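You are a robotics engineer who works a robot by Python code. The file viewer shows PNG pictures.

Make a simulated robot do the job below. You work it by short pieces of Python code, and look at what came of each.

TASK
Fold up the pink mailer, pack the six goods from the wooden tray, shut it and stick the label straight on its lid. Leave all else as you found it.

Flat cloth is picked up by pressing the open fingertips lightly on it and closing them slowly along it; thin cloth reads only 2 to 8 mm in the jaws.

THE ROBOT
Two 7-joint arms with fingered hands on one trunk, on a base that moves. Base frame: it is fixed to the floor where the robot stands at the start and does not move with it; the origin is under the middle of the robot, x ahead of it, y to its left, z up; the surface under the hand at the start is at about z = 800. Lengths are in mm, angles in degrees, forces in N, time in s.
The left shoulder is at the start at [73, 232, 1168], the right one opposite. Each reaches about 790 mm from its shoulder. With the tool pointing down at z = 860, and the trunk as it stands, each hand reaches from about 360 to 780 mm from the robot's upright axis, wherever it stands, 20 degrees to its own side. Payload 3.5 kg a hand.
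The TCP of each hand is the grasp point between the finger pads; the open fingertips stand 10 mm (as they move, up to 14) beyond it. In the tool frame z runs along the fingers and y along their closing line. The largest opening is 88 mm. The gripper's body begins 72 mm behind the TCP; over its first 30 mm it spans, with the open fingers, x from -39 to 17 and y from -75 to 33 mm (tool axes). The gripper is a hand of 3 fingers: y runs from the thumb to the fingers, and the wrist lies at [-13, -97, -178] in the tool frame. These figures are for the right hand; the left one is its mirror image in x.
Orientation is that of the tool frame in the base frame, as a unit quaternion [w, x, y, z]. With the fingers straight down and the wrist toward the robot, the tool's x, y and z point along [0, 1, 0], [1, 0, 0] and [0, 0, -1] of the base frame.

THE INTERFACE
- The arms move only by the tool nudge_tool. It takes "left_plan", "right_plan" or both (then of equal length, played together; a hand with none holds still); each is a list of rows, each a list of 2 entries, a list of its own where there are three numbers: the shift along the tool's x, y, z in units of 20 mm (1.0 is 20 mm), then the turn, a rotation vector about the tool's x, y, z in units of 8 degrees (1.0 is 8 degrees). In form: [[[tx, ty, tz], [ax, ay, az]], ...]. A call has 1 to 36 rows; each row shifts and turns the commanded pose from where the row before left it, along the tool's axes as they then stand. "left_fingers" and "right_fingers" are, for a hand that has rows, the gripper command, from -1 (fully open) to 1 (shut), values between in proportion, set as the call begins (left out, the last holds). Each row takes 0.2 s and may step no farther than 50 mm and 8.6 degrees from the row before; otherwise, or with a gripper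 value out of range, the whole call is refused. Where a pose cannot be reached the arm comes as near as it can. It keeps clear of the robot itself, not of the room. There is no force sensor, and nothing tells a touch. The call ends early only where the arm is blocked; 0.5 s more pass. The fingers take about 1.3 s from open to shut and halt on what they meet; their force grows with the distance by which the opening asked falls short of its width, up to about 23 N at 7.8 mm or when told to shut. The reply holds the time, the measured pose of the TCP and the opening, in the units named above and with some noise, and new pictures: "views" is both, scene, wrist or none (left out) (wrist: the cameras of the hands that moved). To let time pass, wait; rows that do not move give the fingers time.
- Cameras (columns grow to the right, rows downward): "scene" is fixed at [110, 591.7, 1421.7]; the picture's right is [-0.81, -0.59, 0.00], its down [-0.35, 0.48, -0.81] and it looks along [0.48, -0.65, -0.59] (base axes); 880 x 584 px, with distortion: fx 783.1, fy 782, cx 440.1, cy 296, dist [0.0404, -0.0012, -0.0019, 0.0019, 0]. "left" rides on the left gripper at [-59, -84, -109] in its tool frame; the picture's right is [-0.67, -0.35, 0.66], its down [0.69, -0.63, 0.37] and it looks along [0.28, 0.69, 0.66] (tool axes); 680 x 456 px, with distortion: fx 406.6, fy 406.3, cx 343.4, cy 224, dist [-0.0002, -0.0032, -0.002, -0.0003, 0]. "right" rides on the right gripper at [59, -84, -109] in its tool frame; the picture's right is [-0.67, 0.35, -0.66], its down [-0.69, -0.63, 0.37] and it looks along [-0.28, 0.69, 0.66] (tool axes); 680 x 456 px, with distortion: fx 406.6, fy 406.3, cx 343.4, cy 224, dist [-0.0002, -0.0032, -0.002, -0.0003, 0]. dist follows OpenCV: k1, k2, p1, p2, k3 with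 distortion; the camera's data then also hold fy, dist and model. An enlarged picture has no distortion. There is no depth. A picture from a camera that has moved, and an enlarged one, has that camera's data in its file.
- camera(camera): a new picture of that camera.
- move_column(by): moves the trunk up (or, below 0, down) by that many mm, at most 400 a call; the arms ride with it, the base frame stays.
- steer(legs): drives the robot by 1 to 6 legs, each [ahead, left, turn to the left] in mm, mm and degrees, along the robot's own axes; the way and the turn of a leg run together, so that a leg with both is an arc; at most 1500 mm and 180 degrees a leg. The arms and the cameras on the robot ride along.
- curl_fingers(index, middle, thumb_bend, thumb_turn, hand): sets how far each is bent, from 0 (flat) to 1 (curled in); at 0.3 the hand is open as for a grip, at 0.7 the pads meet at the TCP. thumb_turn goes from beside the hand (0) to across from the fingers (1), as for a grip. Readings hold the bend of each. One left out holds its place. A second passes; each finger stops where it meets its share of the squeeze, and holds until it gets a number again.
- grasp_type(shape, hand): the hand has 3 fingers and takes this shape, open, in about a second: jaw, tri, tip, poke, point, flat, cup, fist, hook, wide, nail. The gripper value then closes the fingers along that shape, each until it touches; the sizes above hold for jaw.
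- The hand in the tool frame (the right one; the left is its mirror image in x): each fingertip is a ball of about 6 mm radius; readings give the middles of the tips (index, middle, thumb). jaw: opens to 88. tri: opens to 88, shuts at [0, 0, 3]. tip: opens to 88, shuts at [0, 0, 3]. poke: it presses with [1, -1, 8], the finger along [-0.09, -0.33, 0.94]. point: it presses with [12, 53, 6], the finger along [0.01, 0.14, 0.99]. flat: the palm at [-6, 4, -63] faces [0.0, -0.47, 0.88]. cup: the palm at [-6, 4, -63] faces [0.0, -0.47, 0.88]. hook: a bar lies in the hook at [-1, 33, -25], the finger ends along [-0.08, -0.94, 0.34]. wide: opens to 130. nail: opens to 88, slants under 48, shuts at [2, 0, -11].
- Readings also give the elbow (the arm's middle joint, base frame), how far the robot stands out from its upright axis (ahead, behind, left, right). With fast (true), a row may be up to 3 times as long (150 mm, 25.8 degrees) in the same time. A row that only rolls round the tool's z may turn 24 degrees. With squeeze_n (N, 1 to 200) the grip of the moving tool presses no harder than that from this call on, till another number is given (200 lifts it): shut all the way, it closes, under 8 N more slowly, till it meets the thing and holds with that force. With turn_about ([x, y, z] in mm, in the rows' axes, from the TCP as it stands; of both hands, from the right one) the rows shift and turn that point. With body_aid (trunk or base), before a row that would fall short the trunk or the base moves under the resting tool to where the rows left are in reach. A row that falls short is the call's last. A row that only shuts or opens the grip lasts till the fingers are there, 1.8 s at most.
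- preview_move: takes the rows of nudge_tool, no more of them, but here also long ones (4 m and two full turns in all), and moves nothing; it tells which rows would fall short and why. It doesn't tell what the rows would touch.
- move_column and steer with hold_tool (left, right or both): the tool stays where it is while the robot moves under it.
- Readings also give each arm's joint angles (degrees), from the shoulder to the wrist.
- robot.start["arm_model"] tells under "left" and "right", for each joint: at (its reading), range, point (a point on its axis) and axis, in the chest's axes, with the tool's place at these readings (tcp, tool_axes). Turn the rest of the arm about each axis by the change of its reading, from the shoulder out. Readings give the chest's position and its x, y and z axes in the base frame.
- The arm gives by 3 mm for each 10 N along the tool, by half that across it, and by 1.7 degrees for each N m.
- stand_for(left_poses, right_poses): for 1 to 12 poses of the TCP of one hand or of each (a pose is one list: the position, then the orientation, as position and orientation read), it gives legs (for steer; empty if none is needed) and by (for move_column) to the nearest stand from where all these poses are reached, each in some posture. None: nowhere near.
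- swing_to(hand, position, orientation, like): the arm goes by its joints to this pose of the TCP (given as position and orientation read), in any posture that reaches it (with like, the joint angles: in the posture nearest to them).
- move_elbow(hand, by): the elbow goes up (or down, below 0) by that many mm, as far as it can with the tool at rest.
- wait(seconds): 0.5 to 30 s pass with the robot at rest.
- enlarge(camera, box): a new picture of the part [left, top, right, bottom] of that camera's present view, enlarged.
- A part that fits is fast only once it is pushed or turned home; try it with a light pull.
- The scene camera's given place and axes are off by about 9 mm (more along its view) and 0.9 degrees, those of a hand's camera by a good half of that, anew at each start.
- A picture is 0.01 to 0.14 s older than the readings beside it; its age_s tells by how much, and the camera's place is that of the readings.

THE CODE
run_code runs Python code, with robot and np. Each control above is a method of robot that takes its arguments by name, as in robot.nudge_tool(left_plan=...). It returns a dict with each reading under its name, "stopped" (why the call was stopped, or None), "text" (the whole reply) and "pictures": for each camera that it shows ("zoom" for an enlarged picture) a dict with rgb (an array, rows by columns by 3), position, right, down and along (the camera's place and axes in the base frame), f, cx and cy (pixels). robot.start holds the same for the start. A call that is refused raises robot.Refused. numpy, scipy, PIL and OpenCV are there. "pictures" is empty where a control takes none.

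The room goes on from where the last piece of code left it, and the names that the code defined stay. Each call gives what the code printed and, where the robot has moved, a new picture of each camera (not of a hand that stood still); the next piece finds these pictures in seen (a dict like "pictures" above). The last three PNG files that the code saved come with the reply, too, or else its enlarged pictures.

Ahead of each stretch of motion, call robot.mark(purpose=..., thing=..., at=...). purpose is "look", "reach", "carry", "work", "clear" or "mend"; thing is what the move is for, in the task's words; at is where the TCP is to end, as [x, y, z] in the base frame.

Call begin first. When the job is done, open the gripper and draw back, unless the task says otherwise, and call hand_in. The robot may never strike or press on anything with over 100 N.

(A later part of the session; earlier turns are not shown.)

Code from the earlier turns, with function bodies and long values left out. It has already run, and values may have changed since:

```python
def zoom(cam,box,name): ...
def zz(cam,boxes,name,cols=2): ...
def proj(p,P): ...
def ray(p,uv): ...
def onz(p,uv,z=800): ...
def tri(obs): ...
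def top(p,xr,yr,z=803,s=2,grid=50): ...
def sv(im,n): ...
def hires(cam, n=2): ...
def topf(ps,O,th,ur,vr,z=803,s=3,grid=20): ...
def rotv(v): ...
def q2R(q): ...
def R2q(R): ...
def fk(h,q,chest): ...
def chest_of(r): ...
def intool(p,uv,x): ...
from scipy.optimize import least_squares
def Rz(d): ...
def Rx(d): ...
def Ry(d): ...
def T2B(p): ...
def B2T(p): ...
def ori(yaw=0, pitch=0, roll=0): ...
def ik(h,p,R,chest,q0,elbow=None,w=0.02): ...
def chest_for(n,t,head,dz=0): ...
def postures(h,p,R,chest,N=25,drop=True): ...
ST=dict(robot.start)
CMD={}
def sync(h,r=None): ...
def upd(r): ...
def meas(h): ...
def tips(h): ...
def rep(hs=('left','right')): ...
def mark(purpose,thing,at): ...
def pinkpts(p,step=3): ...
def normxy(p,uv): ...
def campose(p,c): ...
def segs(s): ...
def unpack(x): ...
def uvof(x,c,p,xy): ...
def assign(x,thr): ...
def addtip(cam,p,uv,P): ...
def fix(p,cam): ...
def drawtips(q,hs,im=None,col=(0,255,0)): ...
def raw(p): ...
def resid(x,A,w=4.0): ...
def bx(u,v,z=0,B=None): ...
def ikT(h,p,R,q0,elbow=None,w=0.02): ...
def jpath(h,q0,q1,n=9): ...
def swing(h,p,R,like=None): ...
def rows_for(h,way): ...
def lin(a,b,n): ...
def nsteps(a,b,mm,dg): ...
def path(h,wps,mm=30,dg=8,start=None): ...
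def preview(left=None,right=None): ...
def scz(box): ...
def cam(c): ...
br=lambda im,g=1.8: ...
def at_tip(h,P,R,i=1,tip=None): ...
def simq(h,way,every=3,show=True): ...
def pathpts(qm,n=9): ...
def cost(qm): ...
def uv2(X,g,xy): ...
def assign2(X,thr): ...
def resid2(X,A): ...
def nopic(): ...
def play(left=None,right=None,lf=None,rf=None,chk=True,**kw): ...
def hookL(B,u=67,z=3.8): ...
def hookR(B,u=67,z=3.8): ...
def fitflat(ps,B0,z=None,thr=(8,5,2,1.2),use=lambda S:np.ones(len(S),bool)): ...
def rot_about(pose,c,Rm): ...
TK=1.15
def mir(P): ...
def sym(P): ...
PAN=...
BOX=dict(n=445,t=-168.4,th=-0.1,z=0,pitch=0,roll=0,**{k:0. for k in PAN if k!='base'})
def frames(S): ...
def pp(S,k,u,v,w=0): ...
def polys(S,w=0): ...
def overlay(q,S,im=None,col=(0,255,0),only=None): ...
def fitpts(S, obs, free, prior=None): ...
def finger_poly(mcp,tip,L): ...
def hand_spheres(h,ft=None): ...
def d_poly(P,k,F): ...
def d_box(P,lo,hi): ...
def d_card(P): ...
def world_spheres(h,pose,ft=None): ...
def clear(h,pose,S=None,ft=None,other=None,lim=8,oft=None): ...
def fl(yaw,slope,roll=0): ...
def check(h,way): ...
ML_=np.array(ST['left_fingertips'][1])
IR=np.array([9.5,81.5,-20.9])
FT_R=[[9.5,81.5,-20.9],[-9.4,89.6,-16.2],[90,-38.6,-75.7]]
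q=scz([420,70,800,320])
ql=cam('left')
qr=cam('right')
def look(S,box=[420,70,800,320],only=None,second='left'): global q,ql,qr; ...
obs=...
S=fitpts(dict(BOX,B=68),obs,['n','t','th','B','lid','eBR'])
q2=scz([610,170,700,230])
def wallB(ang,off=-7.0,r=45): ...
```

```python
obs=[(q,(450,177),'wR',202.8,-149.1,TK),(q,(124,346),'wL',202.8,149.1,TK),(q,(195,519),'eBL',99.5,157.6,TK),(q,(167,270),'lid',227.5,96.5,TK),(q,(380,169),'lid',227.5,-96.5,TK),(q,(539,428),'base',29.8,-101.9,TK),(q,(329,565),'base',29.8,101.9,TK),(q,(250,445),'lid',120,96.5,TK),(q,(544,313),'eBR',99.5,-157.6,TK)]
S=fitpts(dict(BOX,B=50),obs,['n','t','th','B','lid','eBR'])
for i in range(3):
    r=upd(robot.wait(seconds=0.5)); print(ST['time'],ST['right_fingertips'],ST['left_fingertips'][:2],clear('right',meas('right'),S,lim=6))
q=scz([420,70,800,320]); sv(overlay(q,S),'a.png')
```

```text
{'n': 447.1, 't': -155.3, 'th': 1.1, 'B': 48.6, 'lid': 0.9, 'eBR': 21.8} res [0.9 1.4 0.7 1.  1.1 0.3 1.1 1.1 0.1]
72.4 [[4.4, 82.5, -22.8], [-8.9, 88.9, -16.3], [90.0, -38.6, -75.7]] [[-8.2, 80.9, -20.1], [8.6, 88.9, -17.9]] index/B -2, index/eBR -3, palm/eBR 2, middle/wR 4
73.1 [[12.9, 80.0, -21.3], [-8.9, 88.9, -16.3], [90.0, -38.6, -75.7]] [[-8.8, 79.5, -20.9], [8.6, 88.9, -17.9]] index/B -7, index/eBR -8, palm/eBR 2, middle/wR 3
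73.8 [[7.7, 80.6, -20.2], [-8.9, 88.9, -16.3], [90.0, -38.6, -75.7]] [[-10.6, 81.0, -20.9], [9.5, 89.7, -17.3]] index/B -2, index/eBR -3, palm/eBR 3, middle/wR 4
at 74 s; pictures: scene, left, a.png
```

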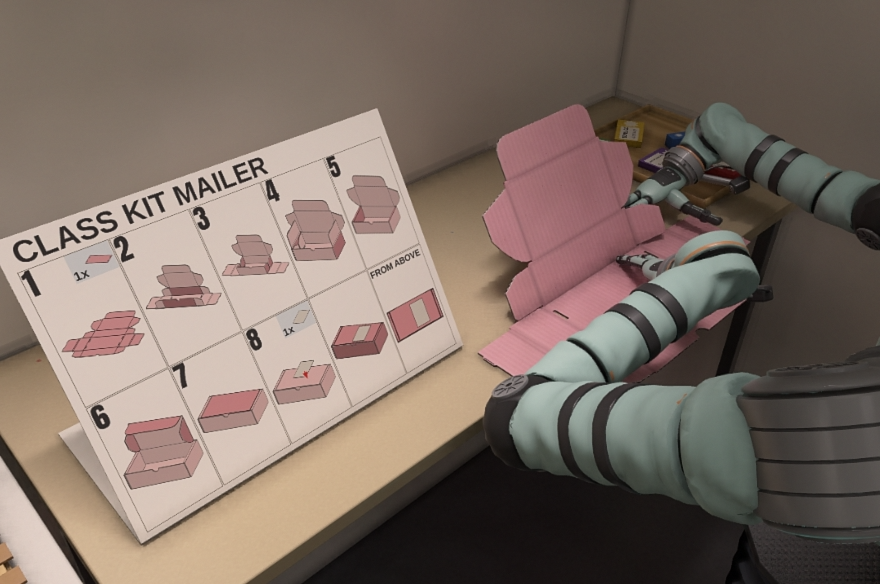

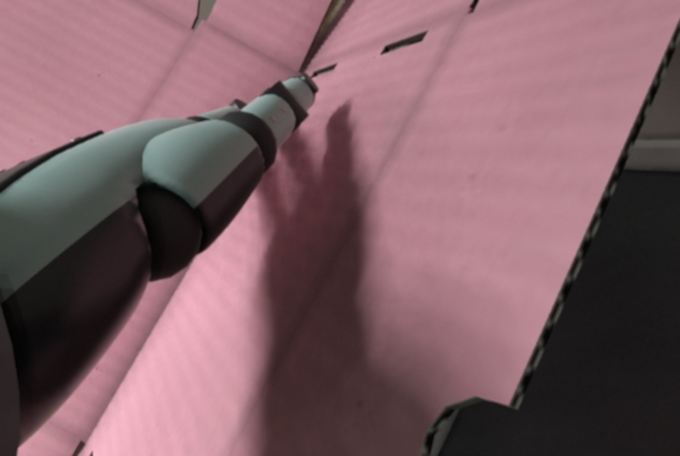

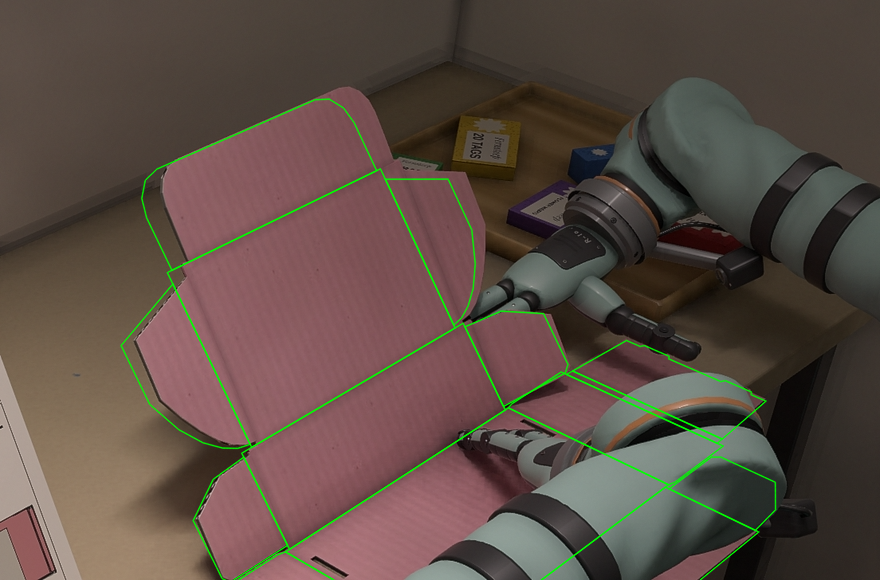

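```python
P=pp(dict(BOX,B=24),'B',57+50,-90,-7); print(P)
ps=at_tip('right',P,fl(78,25),tip=IR); print(clear('right',ps,dict(BOX,B=45,eBR=20),ft=FT_R))
play(right=path('right',[ps+(5,)])); rep(['right']); print(ST['right_fingertips'])
look(dict(BOX,B=45,eBR=20),only=['lid','tuck','wL','wR','B','eBL','eBR'])
```

```text
[ 554.45776194 -243.4250112   814.84201395]
middle/table 7, index/eBR 6, palm/eBR 6
right 3 rows; ik err 0.0, limit margin 40, elbow t min -410, forearm clear 55, end q [67, 32, -11, 43, 121, -107, -49] elbow [ 248. -410.  920.]
right T [ 548.6 -317.1  772.7] err [-0.1 -0.7  0.4] rot [-0.1  0.   0.1] gap 139.4 bend [0.0, 0.0, 0.0, 0.03] 
   tips [[553.7, -244.4, 815.6], [574.0, -239.7, 812.8], [448.6, -355.2, 834.9]] q [66, 33, -11, 45, 121, -107, -48] elb [ 246. -412.  919.]
[[10.0, 81.2, -21.4], [-8.9, 88.9, -16.3], [90.0, -38.6, -75.7]]
at 76 s; pictures: scene, right, left, a.png
```

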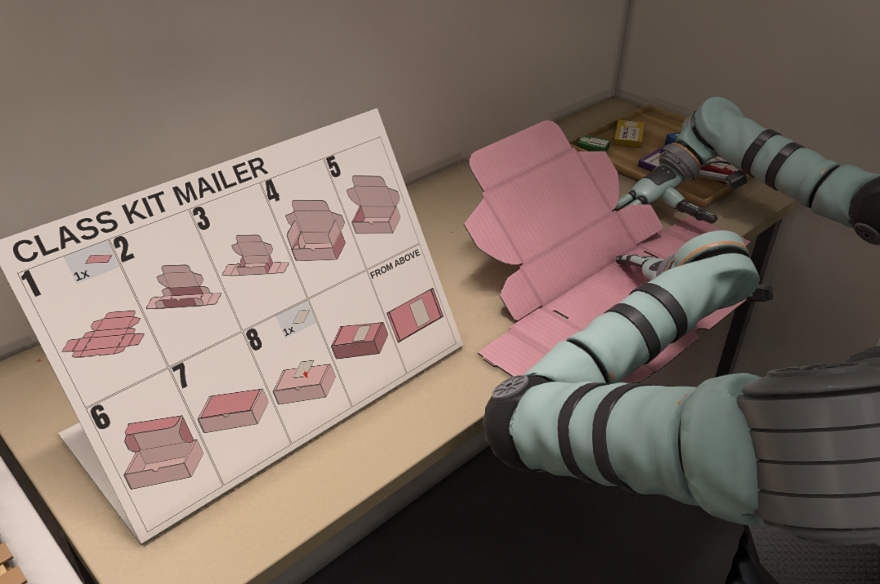

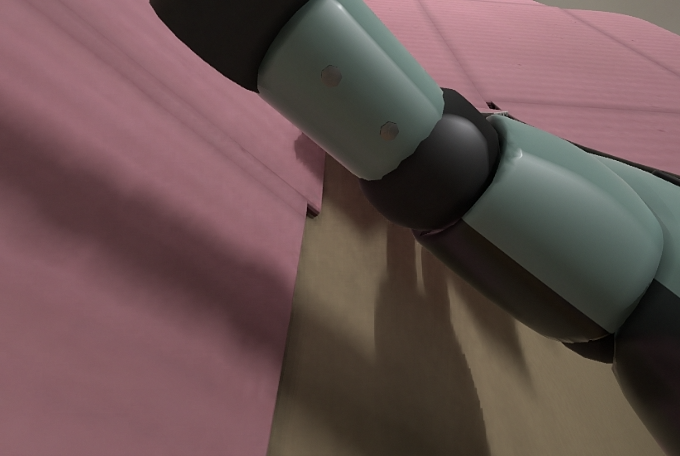

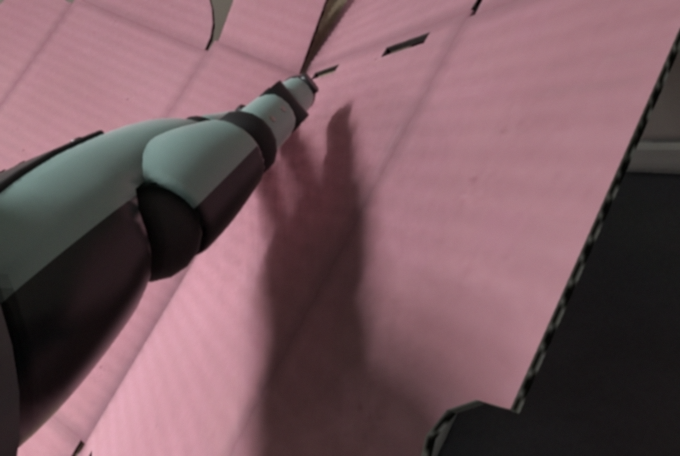

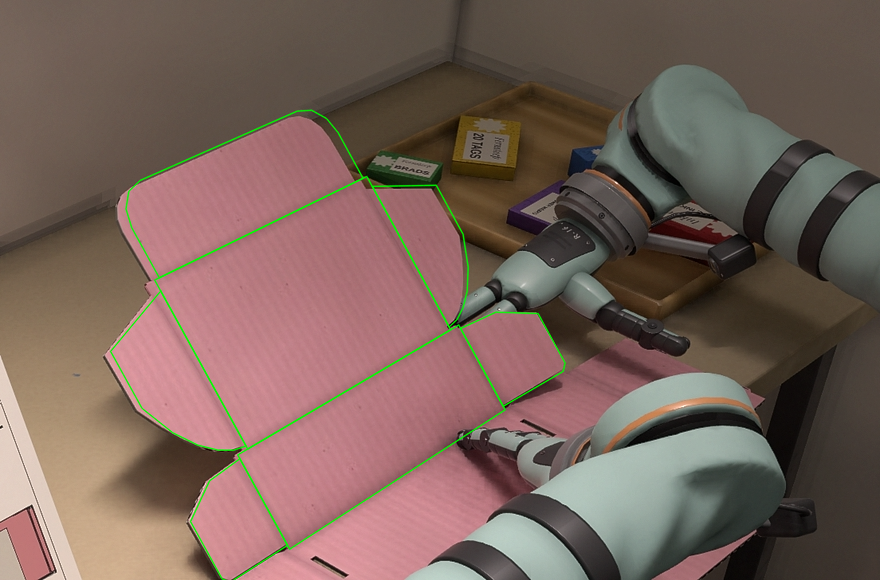

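```python
def edgefit(S,pics,free,panels,thr=(6,3,1.5),verbose=True):
    # fit chosen parameters so that the panels' free edges meet the pink outline
    S=dict(S); data=[]
    for p in pics:
        uv=pinkpts(p,1)
        if len(uv): data.append((p,uv))
    from scipy.spatial import cKDTree
    def samples(S,p):
        F=frames(S); A=[];Bq=[]
        for k in panels:
            V=np.array(PAN[k][3],float); R,t_=F[k]; w=TK if (p['position']-t_)@R[:,2]>0 else -TK
            for a,b_ in zip(V,np.roll(V,-1,0)):
                if (k,tuple(a),tuple(b_)) in HINGED: continue
                n=max(1,int(np.linalg.norm(b_-a)/4)); f=(np.arange(n)+.5)/n; L=a+(b_-a)*f[:,None]; e=(b_-a)/np.linalg.norm(b_-a)
                A.append(np.c_[L,np.full(n,w)]@R.T+t_); Bq.append(np.c_[L+e,np.full(n,w)]@R.T+t_)
        A=np.vstack(A); return proj(p,A),proj(p,np.vstack(Bq)),((A-p['position'])@p['along'])/p['f']
    x0=np.array([S[k] for k in free],float); x=x0.copy()
    for t_ in thr:
        M=[]
        for p,uv in data:
            a,b_,sc_=samples(S,p); d,i=cKDTree(uv).query(a); m=(d*sc_<t_)&(sc_>0); e=(b_-a); e/=np.linalg.norm(e,axis=1)[:,None]+1e-9
            dv=uv[i]-a; m&=np.abs((dv*e).sum(1))<2.0
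            M.append((p,m,uv[i][m],np.c_[-e[m,1],e[m,0]]*sc_[m,None]))
        def f(x):
            S.update(zip(free,x)); return np.concatenate([((samples(S,p)[0][m]-u)*nn).sum(1) for p,m,u,nn in M]+[(x-x0)*0.02])
        s_=least_squares(f,x,loss='soft_l1',f_scale=0.5,max_nfev=10); x=s_.x; f(x)
    if verbose: print({k:round(float(S[k]),1) for k in free},'n',len(s_.fun),'med %.2f'%np.median(np.abs(s_.fun)))
    return S
HINGED=set()
for k,(par,hp,ax,V) in PAN.items():
    lines=[(PAN[c][1],PAN[c][2]) for c in PAN if c==k and par or PAN[c][0]==k]
    for a,b_ in zip(V,V[1:]+V[:1]):
        for hp_,ax_ in lines:
            j=1 if ax_[0]!=0 else 0
            if abs(a[j]-hp_[j])<.01 and abs(b_[j]-hp_[j])<.01: HINGED.add((k,tuple(map(float,a)),tuple(map(float,b_))))
BOX.update(n=447.1,t=-155.3,th=1.1,B=43,eBR=22,lid=0.9)
S=edgefit(BOX,[q],['B','eBR','eBL'],['tuck','wL','wR','eBL','eBR']); print(ST['time'])
r=upd(robot.wait(seconds=4)); q=scz([420,70,800,320])
S=edgefit(S,[q],['B','eBR','eBL'],['tuck','wL','wR','eBL','eBR']); print(ST['time'])
sv(overlay(q,S),'a.png')
```

```text
{'B': 41.9, 'eBR': 21.3, 'eBL': -0.3} n 190 med 0.38
76.2
{'B': 41.9, 'eBR': 21.2, 'eBL': -0.4} n 190 med 0.39
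80.2
at 80 s; pictures: scene, a.png
```

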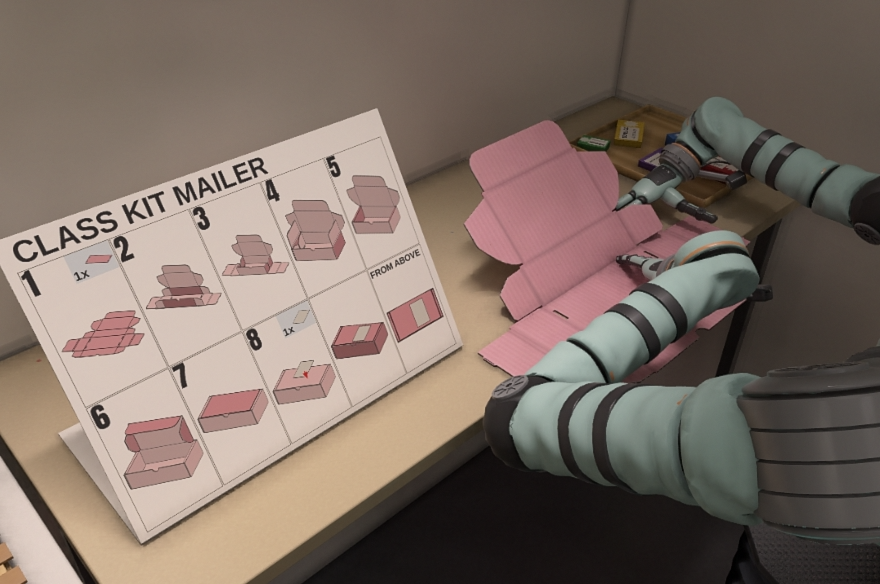

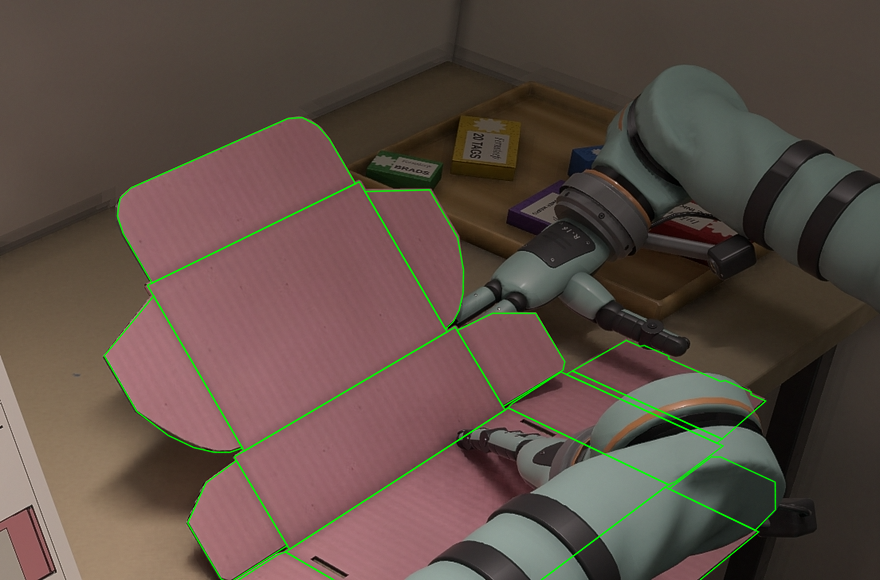

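```python
BOX.update(B=42,eBR=21)
def wallB(ang,off=-7.0):
    r=np.interp(ang,[30,45,70,95],[50,52,62,76])
    return at_tip('right',pp(dict(BOX,B=ang),'B',57+r,np.interp(ang,[40,90],[-86,-76]),off),fl(np.interp(ang,[30,65,100,140],[78,82,94,94]),np.interp(ang,[30,65,100],[24,18,15])),tip=IR)
wr=path('right',[wallB(a)+(11,) for a in(38,48,58,68,78,86,94,102,110,118,125,132,138)])
tipc=CMD['left'][0]+CMD['left'][1]@ML_
lo_=at_tip('left',tipc+[-1,0,0.5],fl(-28,26),tip=ML_)
wl=lin(CMD['left'],lo_,6)
for a in(58,94,118,138): print(a,clear('right',wallB(a),dict(BOX,B=min(a,131),eBR=0 if a>100 else 21),ft=FT_R,other=lo_,lim=4),'|L',clear('left',(lo_[0]+[0,0,8],lo_[1]),dict(BOX,B=min(a,131)),lim=6))
mark('work','pink mailer',wr[-1][0])
play(left=wl,right=wr); rep()
look(dict(BOX,B=128,eBR=0),only=['lid','tuck','wL','wR','B','eBL','eBR'],box=[440,100,820,350])
```

```text
58 index/B -7, index/lid -4, index/eBR -5, index/wR -4, middle/wR -1 |L index/table 3, middle/table -1, index/base 1, middle/base -3, middle/B 3
94 index/lid -0, index/wR 0 |L index/table 3, middle/table -1, index/base 1, middle/base -3, middle/B 2
118 index/lid 0, index/wR 2 |L index/table 3, middle/table -1, index/base 1, middle/base -3, middle/B -1
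138 index/lid -7, index/wR -6 |L index/table 3, middle/table -1, index/base 1, middle/base -3, middle/B -3
left 6 rows; ik err 0.0, limit margin 37, elbow t min 179, forearm clear 54, end q [65, 21, -65, 107, 35, -97, 99] elbow [317. 187. 870.]
right 14 rows; ik err 0.0, limit margin 19, elbow t min -436, forearm clear 61, end q [57, 36, -9, 62, 144, -124, -39] elbow [ 207. -436.  886.]
left T [ 416.  -176.1  764.3] err [-3.3 -1.2  6.5] rot [-1.1 -2.1 -0.3] gap 80.8 bend [0.0, 0.01, 0.32, 0.0] 
   tips [[473.9, -219.3, 808.2], [489.5, -206.6, 805.3], [429.9, -222.1, 816.3]] q [64, 22, -65, 110, 33, -98, 99] elb [315. 188. 869.]
right T [ 467.6 -297.   805.5] err [-0.1 -2.5  3.1] rot [ 0.3  0.5 -0.6] gap 139.5 bend [0.0, 0.0, 0.0, 0.03] 
   tips [[453.5, -233.4, 866.7], [472.6, -224.1, 859.5], [382.3, -370.4, 857.0]] q [56, 36, -9, 64, 145, -123, -38] elb [ 204. -438.  885.]
at 83 s; pictures: scene, right, left, a.png
```

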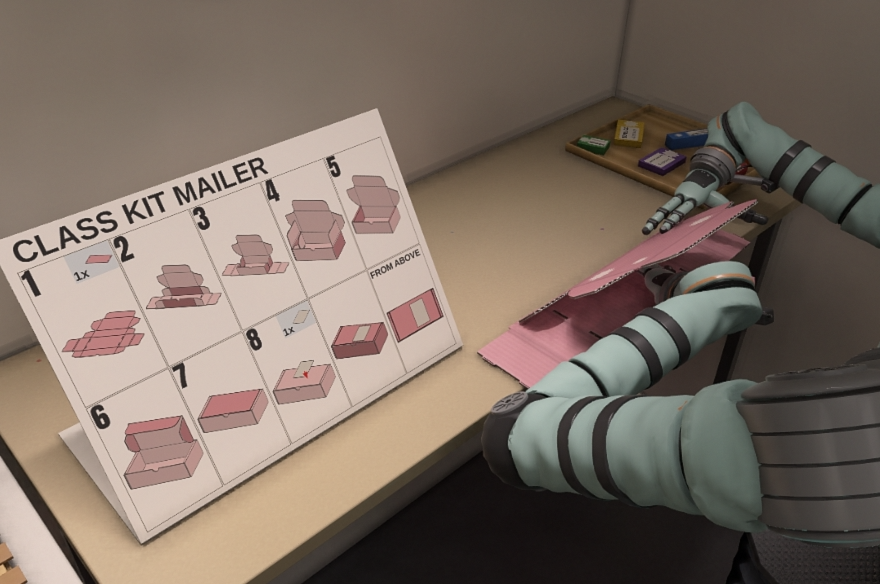

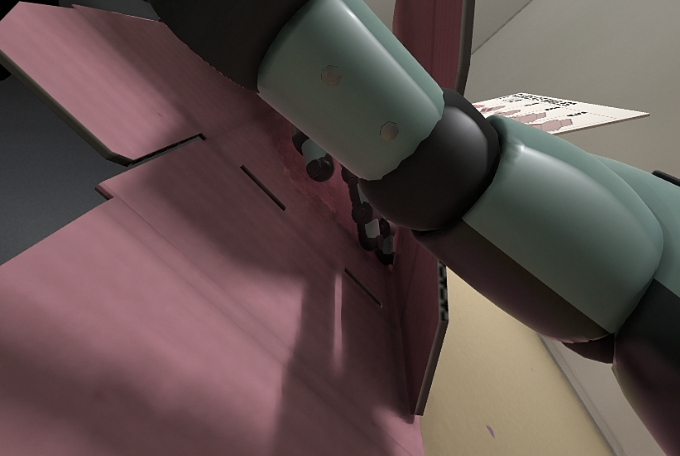

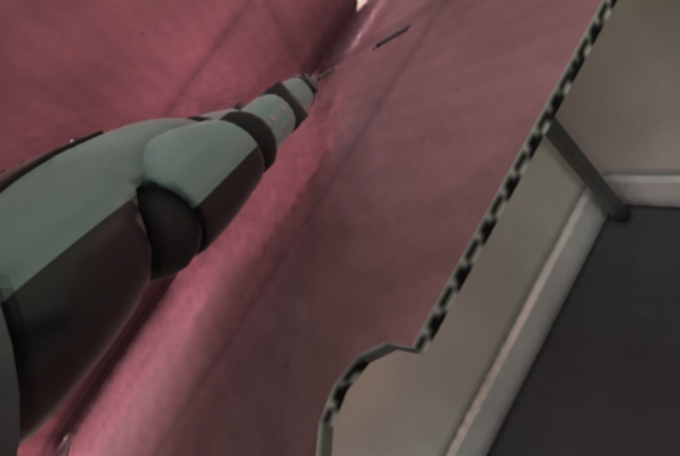

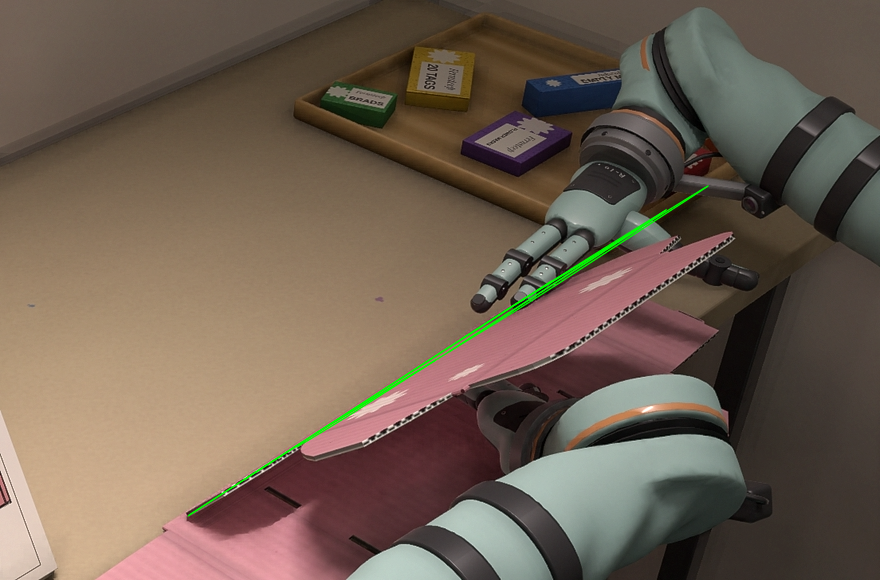

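```python
obs=[(q,(363,443),'wL',202.8,149.1,-TK),(q,(680,236),'wR',202.8,-149.1,-TK),(q,(463,388),'lid',227.5,96.5,-TK),(q,(283,498),'base',29.8,101.9,TK),(q,(719,331),'iR',-50.8,-235.4,TK),(qr,(263,187),'base',-29.8,-101.9,TK),(qr,(363,287),'base',29.8,-101.9,TK),(qr,(445,320),'eBR',113.5,-132,0),(qr,(420,416),'eBR',61,-156,0),(q,(189,512),'eBL',61,156,-TK),(q,(224,491),'eBL',99.5,157.6,-TK)]
S=fitpts(dict(BOX,B=128,eBR=0,lid=10),obs,['n','t','th','B','lid','eBR'])
BOX.update({k:S[k] for k in('n','t','th')})
play(right=path('right',[wallB(a,-10)+(16,) for a in(120,100,80,62,48)])); rep(); print(ST['right_fingertips'])
look(dict(BOX,B=62,eBR=0),only=['lid','tuck','wL','wR','B','eBL','eBR'])
```

```text
{'n': 448.3, 't': -157.1, 'th': 1.1, 'B': 128.9, 'lid': 11.5, 'eBR': 1.0} res [ 1.3  1.9  1.6  2.2  2.   4.2  4.8 20.4  5.9  1.2  1.1]
right 9 rows; ik err 0.0, limit margin 19, elbow t min -430, forearm clear 62, end q [69, 32, -11, 39, 126, -109, -51] elbow [ 251. -407.  927.]
left T [ 418.6 -176.7  764.4] err [-0.7 -1.8  6.6] rot [-0.6 -1.7 -0.3] gap 0.0 bend [0.0, 0.0, 0.32, 0.0] 
   tips [[476.8, -220.2, 807.6], [493.5, -206.6, 805.6], [432.8, -223.1, 815.9]] q [64, 22, -65, 110, 34, -98, 99] elb [319. 187. 869.]
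right T [ 546.6 -309.9  785.6] err [-0.6 -0.3 -0.5] rot [ 0.2 -0.1  0.1] gap 138.2 bend [0.0, 0.0, 0.0, 0.03] 
   tips [[549.1, -241.7, 830.6], [568.7, -234.9, 831.7], [447.2, -356.0, 843.1]] q [67, 32, -10, 43, 126, -110, -49] elb [ 247. -410.  921.]
[[9.2, 79.1, -18.8], [-8.9, 88.9, -16.3], [90.0, -38.6, -75.7]]
at 86 s; pictures: scene, right, left, a.png
```

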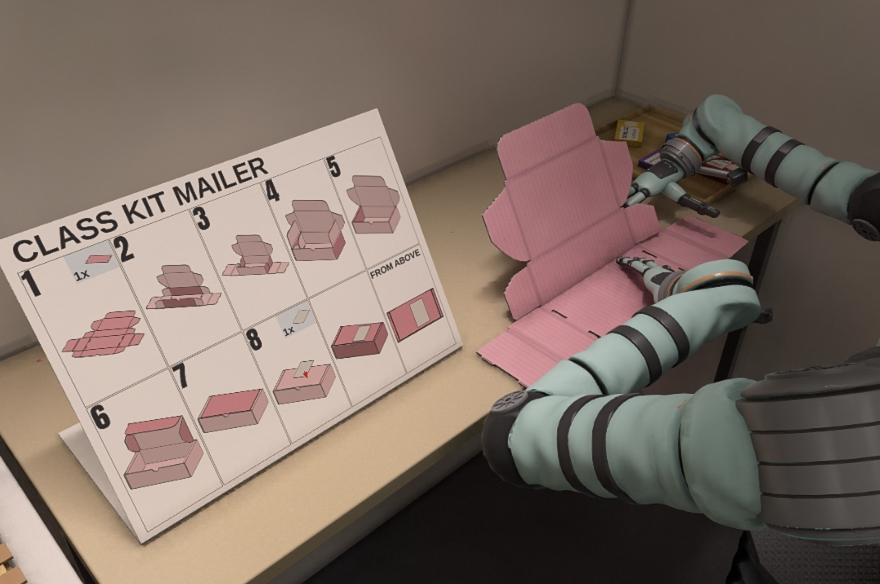

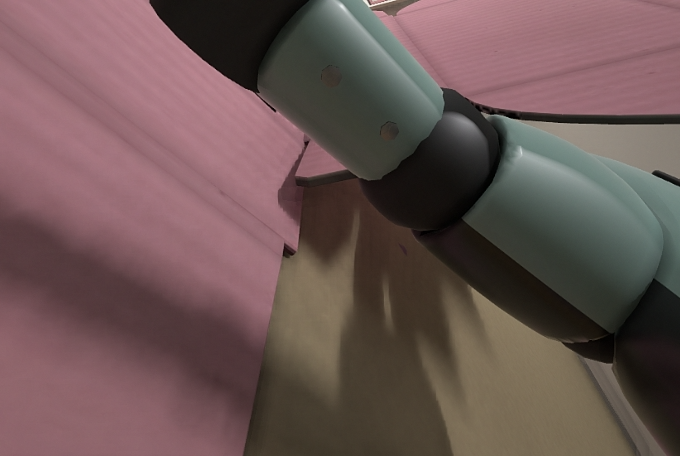

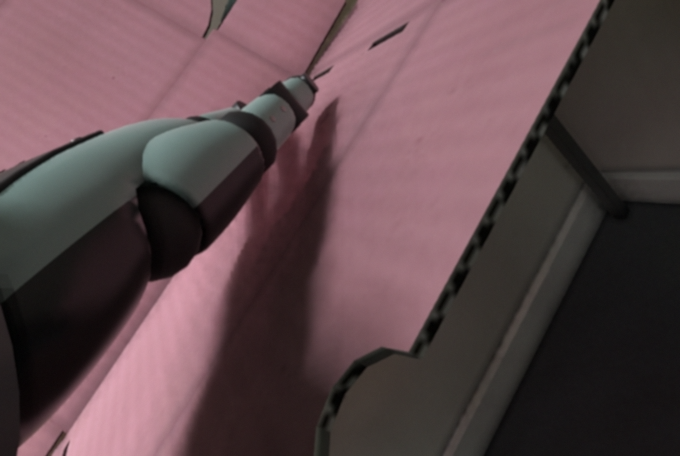

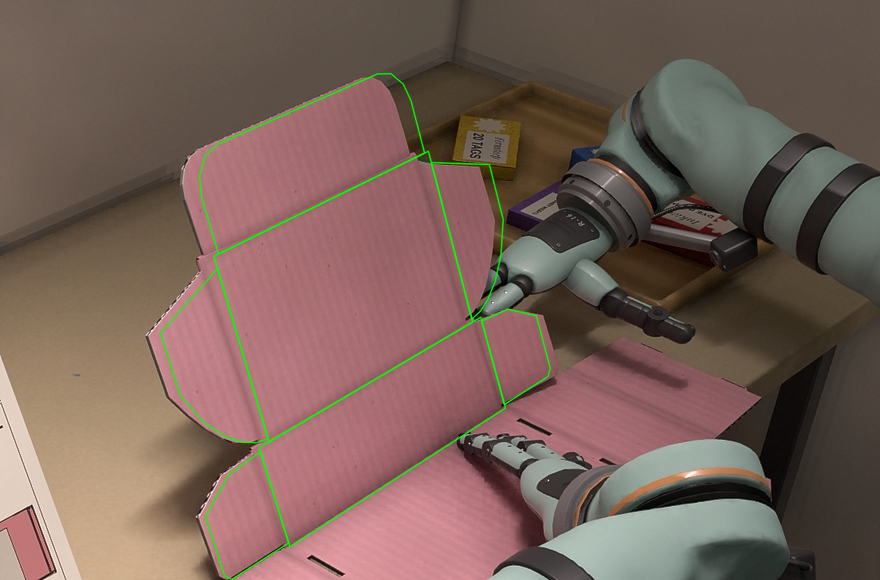

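```python
ps=at_tip('right',pp(dict(BOX,B=26),'B',57+50,-90,-7),fl(78,25),tip=IR)
play(right=path('right',[ps+(7,)])); rep(['right']); print(ST['right_fingertips'])
look(dict(BOX,B=48,eBR=5),only=['lid','tuck','wL','wR','B','eBL','eBR'])
for b0 in(42,46,50): S=edgefit(dict(BOX,B=b0,eBR=8),[q],['B','lid','eBR'],['tuck','wL','wR','eBL','eBR'])
```

```text
right 3 rows; ik err 0.0, limit margin 39, elbow t min -410, forearm clear 61, end q [68, 32, -11, 41, 122, -107, -50] elbow [ 249. -410.  923.]
right T [ 548.3 -319.9  774.1] err [-0.8 -1.7  0.1] rot [0.2 0.  0. ] gap 139.2 bend [0.0, 0.0, 0.0, 0.03] 
   tips [[553.8, -248.0, 815.2], [573.8, -242.7, 814.5], [448.3, -358.1, 836.2]] q [67, 33, -11, 44, 122, -107, -48] elb [ 242. -414.  920.]
[[9.6, 80.1, -19.6], [-8.9, 88.9, -16.3], [90.0, -38.6, -75.7]]
{'B': 55.8, 'lid': 4.1, 'eBR': 9.1} n 169 med 0.29
{'B': 55.8, 'lid': 4.1, 'eBR': 9.1} n 169 med 0.29
{'B': 56.2, 'lid': -7.2, 'eBR': 8.9} n 84 med 0.17
at 87 s; pictures: scene, right, left, a.png
```

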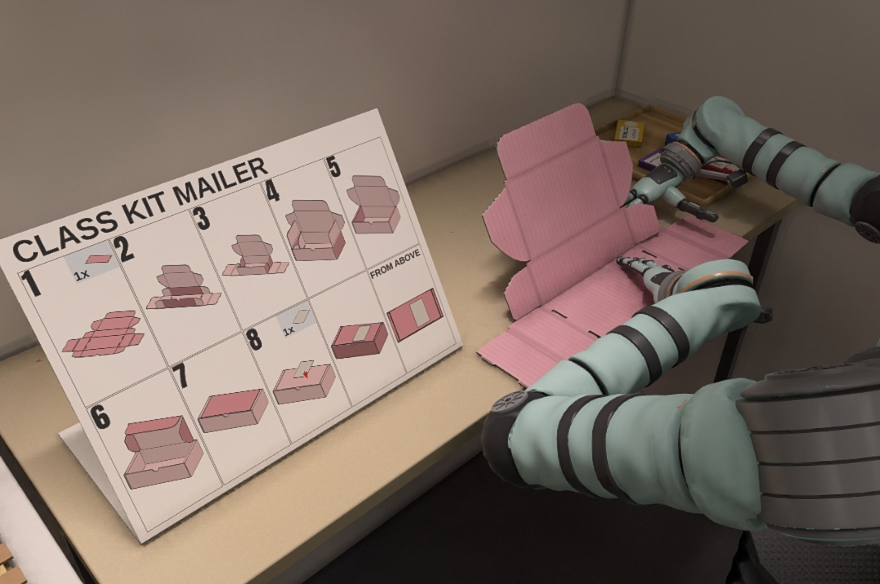

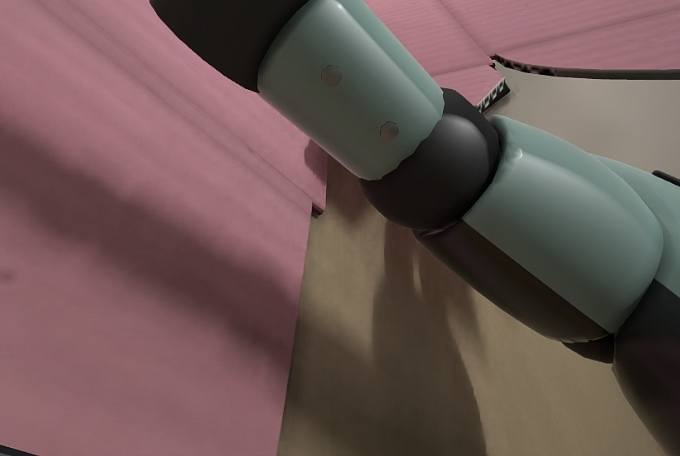

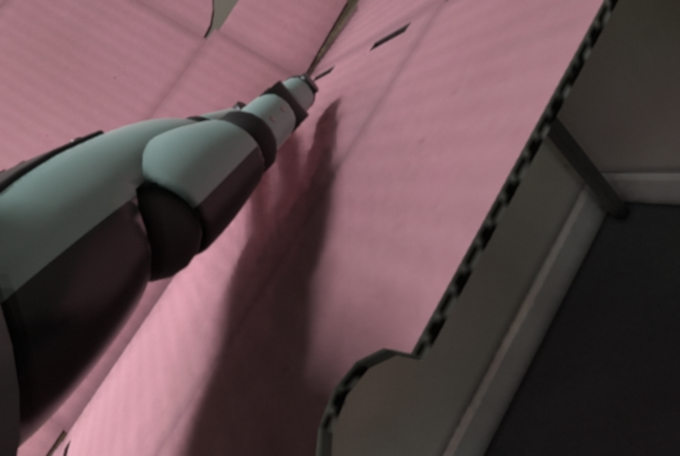

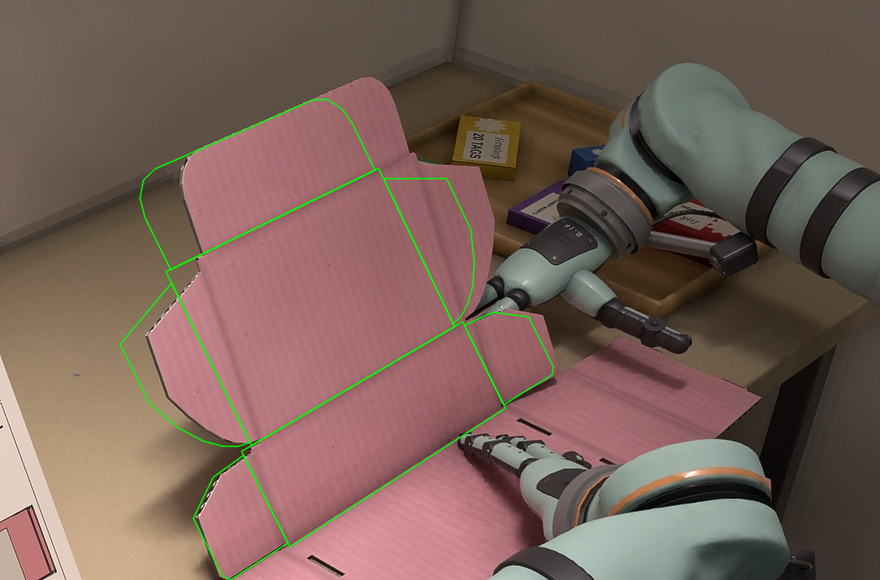

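```python
S=edgefit(dict(BOX,B=55.8,lid=4,eBR=9),[q],['n','t','th','B','lid','eBR'],['tuck','wL','wR','eBL','eBR','iR','iL'])
BOX.update(n=448.3,t=-156.5,th=1.1,B=55.8,lid=4,eBR=9)
def push_pose(h,S,k,uv,R,ft,i=1,extra=0,parts=('index','middle')):
    F=frames(S); Rk,tk=F[k]; nrm=Rk[:,2]; N,C,r=hand_spheres(h,ft); m=np.isin(N,parts); C=C[m]@R.T; r=r[m]
    p0=Rk@np.array([uv[0],uv[1],0.])+tk-R@np.array(ft[i],float); w=-45
    for it in range(40):
        d=(d_poly(p0+nrm*w+C,k,F)-r).min()
        if d<0.15 or w>-6: break
        w+=max(d,0.15)
    return (p0+nrm*(w+extra),R)
FT_L=[[-9.4,76.7,-16.5],[9.0,87.6,-14.0],[-42,41.7,-37.5]]
holdL=lambda dz=0,u=44,v=12:at_tip('left',bx(u,v,6+dz,[BOX['n'],BOX['t'],BOX['th']]),fl(-66,56),tip=ML_)
print('hold',clear('left',holdL(),dict(BOX,F=150),ft=FT_L,lim=8),ikT('left',*holdL(),ST['left_joint angles'])[0].round(0),ikT('left',*holdL(),ST['left_joint angles'])[2][[3,5]].round(0))
def earBR(e,extra=0):
    B=np.interp(e,[0,60,110,170],[56,59,55,47]); S=dict(BOX,B=B,eBR=e)
    R=fl(np.interp(e,[10,60,110,170],[86,80,62,40]),np.interp(e,[10,60,110,170],[20,22,30,34]))
    return push_pose('right',S,'eBR',(np.interp(e,[10,90],[88,84]),-105-np.interp(e,[10,60,170],[36,36,38])),R,FT_R,i=1,extra=extra),S
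for e in(10,30,50,70,90,110,130,150,170):
    ps,S=earBR(e); print(e,(ps[0]+np.array(FT_R)[:2]@ps[1].T).round(0).tolist(),clear('right',ps,S,ft=FT_R,other=holdL(),oft=FT_L,lim=5),'ik %.1f'%ikT('right',*ps,ST['right_joint angles'])[1])
nopic()
```

```text
{'n': 450.0, 't': -154.9, 'th': 1.1, 'B': 59.4, 'lid': 0.8, 'eBR': 11.5} n 235 med 0.24
hold index/table 7, middle/table 2, index/base 5, middle/base -0, middle/B 8 [  71.   35.  -45.  100.   96. -106.   43.] [[ 348.  241.  932.]
 [ 440.  -18. 1014.]]
10 [[520.0, -307.0, 819.0], [539.0, -299.0, 818.0]] thumb/tray -4, wrist/goods 3, index/eBR 0 ik 3.1
30 [[503.0, -308.0, 829.0], [523.0, -301.0, 827.0]] index/eBR 0 ik 0.0
50 [[487.0, -301.0, 837.0], [507.0, -295.0, 835.0]] index/eBR 0 ik 0.0
70 [[476.0, -286.0, 843.0], [496.0, -282.0, 841.0]] index/eBR 0, middle/eBR 2 ik 0.0
90 [[471.0, -270.0, 846.0], [492.0, -268.0, 844.0]] index/eBR 2, middle/eBR 0 ik 0.0
110 [[471.0, -254.0, 847.0], [492.0, -255.0, 844.0]] middle/eBR -0 ik 0.0
130 [[477.0, -238.0, 846.0], [497.0, -242.0, 843.0]] middle/eBR 0 ik 0.0
150 [[485.0, -225.0, 841.0], [505.0, -231.0, 838.0]] middle/eBR -0 ik 0.0
170 [[496.0, -215.0, 834.0], [515.0, -224.0, 830.0]] middle/eBR -0 ik 0.0
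at 87 s; pictures: a.png
```

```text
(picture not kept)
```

```python
BOX.update(n=449,t=-155.7,B=58,lid=2,eBR=10)
def earBR(e,extra=0):
    B=np.interp(e,[0,60,110,170],[58,61,57,50]); S=dict(BOX,B=B,eBR=e)
    R=fl(np.interp(e,[10,60,110,170],[80,78,62,40]),np.interp(e,[10,60,110,170],[27,24,30,34]))
    return push_pose('right',S,'eBR',(np.interp(e,[10,90],[90,84]),-105-np.interp(e,[10,60,170],[36,36,38])),R,FT_R,i=1,extra=extra),S
up=(CMD['left'][0]+[-6,0,24],CMD['left'][1])
wl=path('left',[up+(13,),holdL(14)+(20,),holdL(0)+(7,),holdL(-10)+(5,)])
e0,S0_=earBR(8,-3)
wr=path('right',[(CMD['right'][0]+[-4,-42,3],CMD['right'][1],14),e0+(12,)])
for w in wr: print(clear('right',w,BOX,ft=FT_R,lim=3))
print('L',[clear('left',w,BOX,ft=FT_L,lim=3) for w in wl[2:-3]])
mark('reach','pink mailer',e0[0])
play(left=wl,right=wr); rep()
look(BOX,box=[440,80,820,390])
```

```text
L ['', '', '', '', '', '', '', '']
left 13 rows; ik err 0.0, limit margin 32, elbow t min 183, forearm clear 55, end q [75, 39, -53, 100, 96, -96, 41] elbow [355. 252. 955.]
right 7 rows; ik err 0.0, limit margin 30, elbow t min -438, forearm clear 50, end q [67, 38, -10, 40, 127, -116, -50] elbow [ 236. -438.  931.]
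left T [447.5 -67.1 809.1] err [-1.2 -1.2  2. ] rot [-1.3 -0.7 -0.2] gap 0.0 bend [0.0, 0.0, 0.32, 0.0] 
   tips [[472.4, -148.5, 812.1], [492.8, -148.1, 805.7], [439.0, -132.8, 836.7]] q [76, 41, -54, 103, 96, -93, 41] elb [362. 260. 966.]
right T [ 523.2 -379.1  778.5] err [-0.8 -0.3  0.2] rot [0.  0.1 0.2] gap 139.4 bend [0.0, 0.0, 0.0, 0.03] 
   tips [[526.4, -303.8, 818.9], [546.0, -299.5, 815.8], [425.1, -418.7, 842.7]] q [65, 39, -10, 45, 128, -116, -47] elb [ 231. -444.  924.]
at 91 s; pictures: scene, right, left, a.png
```

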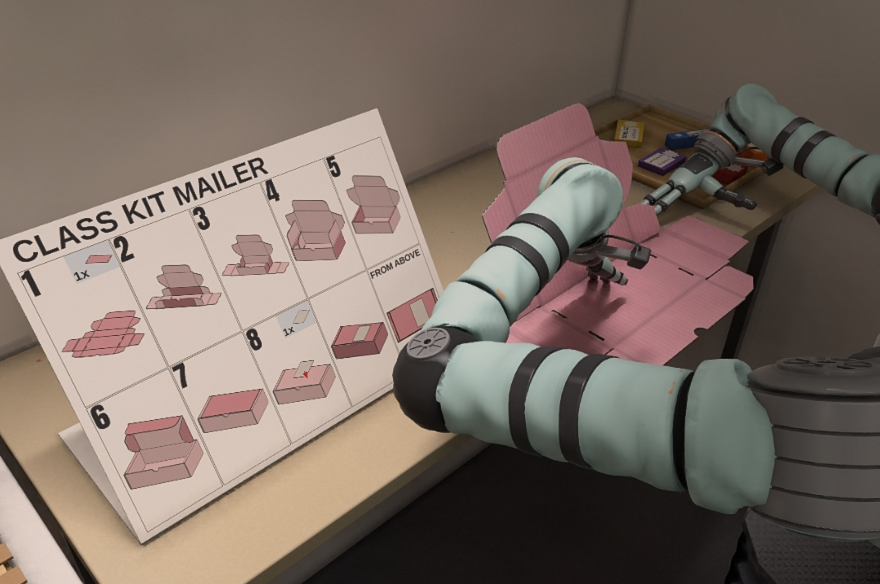

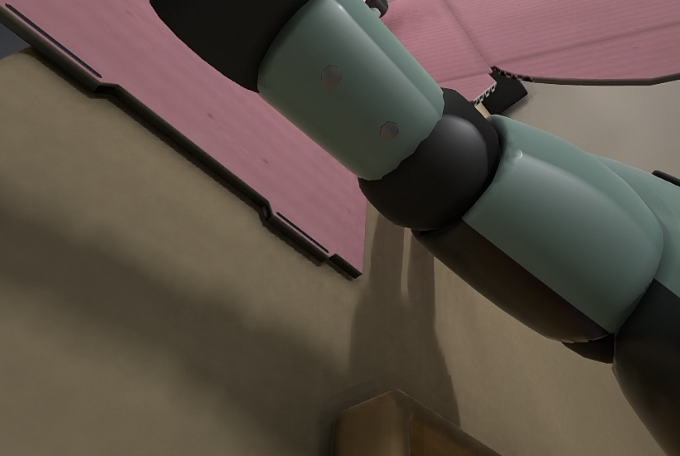

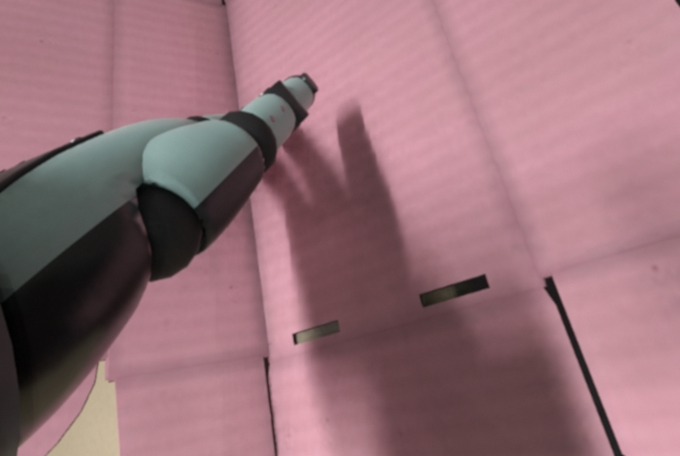

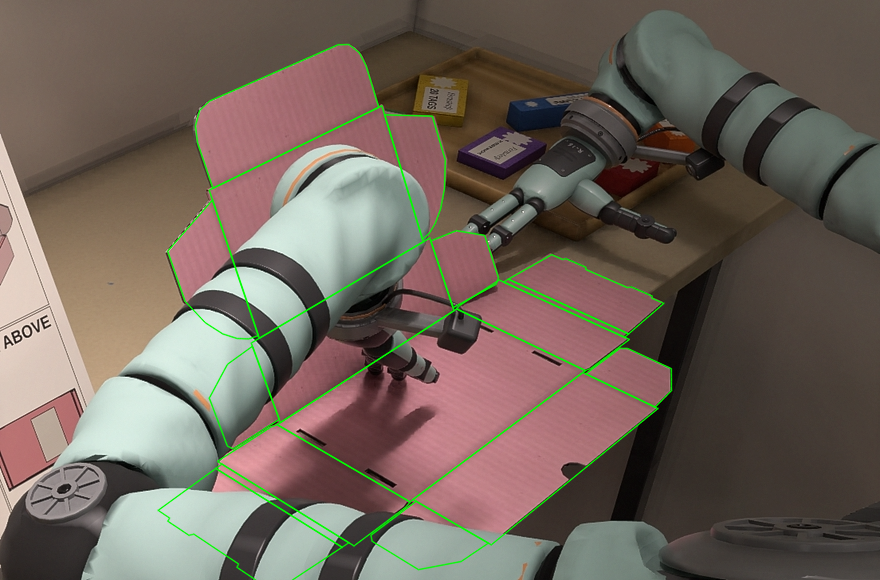

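```python
wr=path('right',[earBR(e,np.interp(e,[10,60,170],[0,2,5]))[0]+(9,) for e in(22,36,50,64,78,92,106,120,134,148,160,170)])
wl=lin(CMD['left'],holdL(-14),2)
mark('work','pink mailer',wr[-1][0])
play(left=wl,right=wr); rep()
look(dict(BOX,B=50,eBR=165),box=[520,110,780,323],only=['lid','tuck','wR','B','eBR','base'])
```

```text
left 2 rows; ik err 0.0, limit margin 43, elbow t min 255, forearm clear 103, end q [77, 40, -55, 101, 96, -94, 41] elbow [359. 255. 960.]
right 24 rows; ik err 0.0, limit margin 32, elbow t min -487, forearm clear 58, end q [39, 41, -12, 112, 84, -90, 18] elbow [ 128. -468.  843.]
left T [448.9 -67.2 807.5] err [ 0.3 -1.3  4.4] rot [-2.2 -1.  -0.1] gap 0.0 bend [0.0, 0.0, 0.32, 0.0] 
   tips [[474.0, -148.5, 811.9], [493.7, -147.3, 805.3], [440.4, -132.5, 836.0]] q [76, 41, -54, 103, 95, -92, 40] elb [354. 260. 961.]
right T [ 444.6 -271.1  801.4] err [-0.8 -0.1  1.2] rot [ 0.2 -0.1 -0.2] gap 138.7 bend [0.0, 0.02, 0.0, 0.03] 
   tips [[497.4, -213.5, 832.2], [516.7, -227.2, 828.1], [350.3, -232.8, 871.8]] q [39, 42, -14, 113, 84, -88, 19] elb [ 127. -477.  848.]
at 96 s; pictures: scene, right, a.png
```

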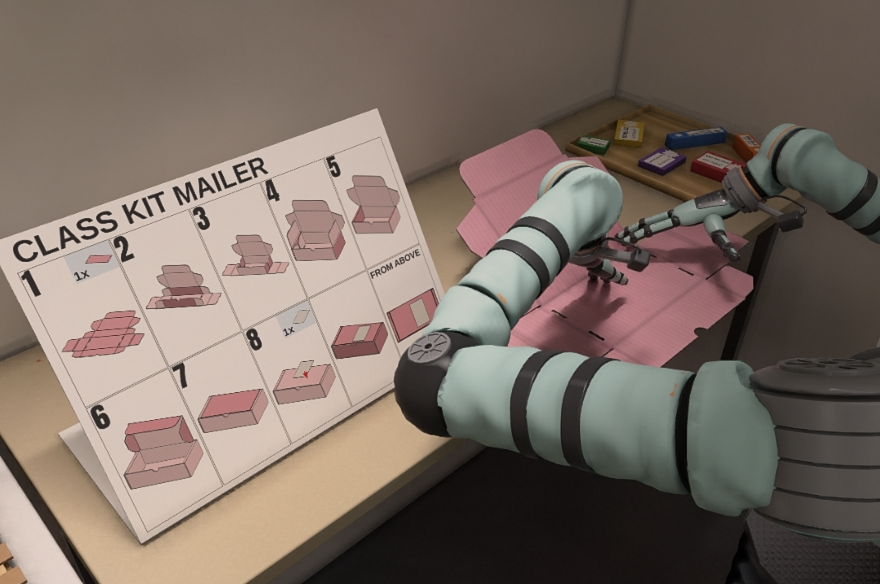

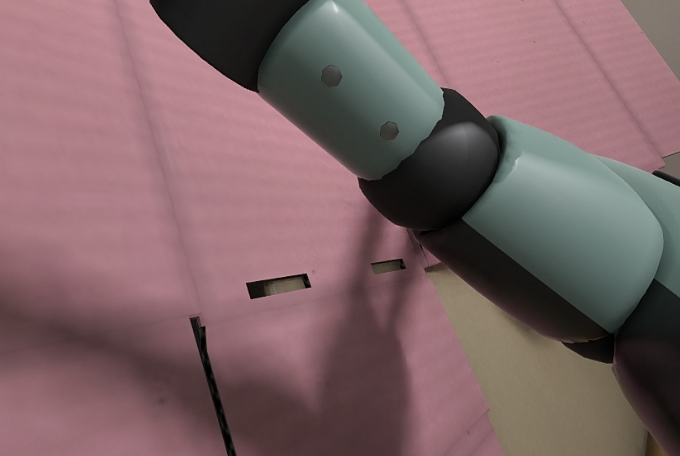

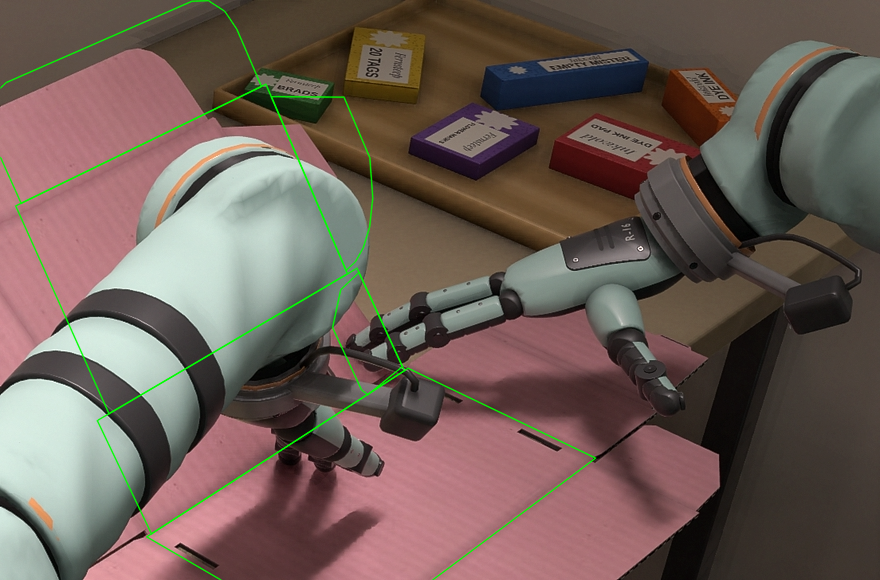

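```python
q=scz([430,90,720,283])
S=edgefit(dict(BOX,B=36,lid=1),[q],['B'],['tuck','wL'],thr=(10,6,3,1.5))
for e in range(130,181,5): print(e,clear('right',meas('right'),dict(S,eBR=e),lim=6))
sv(drawtips(q,['right'],overlay(q,dict(S,eBR=155),br(q['rgb'],1.4),only=['lid','tuck','wL','wR','B','eBR'])),'a.png')
```

```text
{'B': 34.9} n 84 med 0.54
130 index/eBR -1, middle/eBR -6
135 index/eBR -2, middle/eBR -7
140 index/eBR -3, middle/eBR -7
145 index/eBR -3, middle/eBR -6
150 index/eBR -2, middle/eBR -6
155 index/eBR 2, middle/eBR -5
160 middle/eBR -2
165 middle/eBR 1
170 middle/eBR 4
175 
180
at 96 s; pictures: a.png
```

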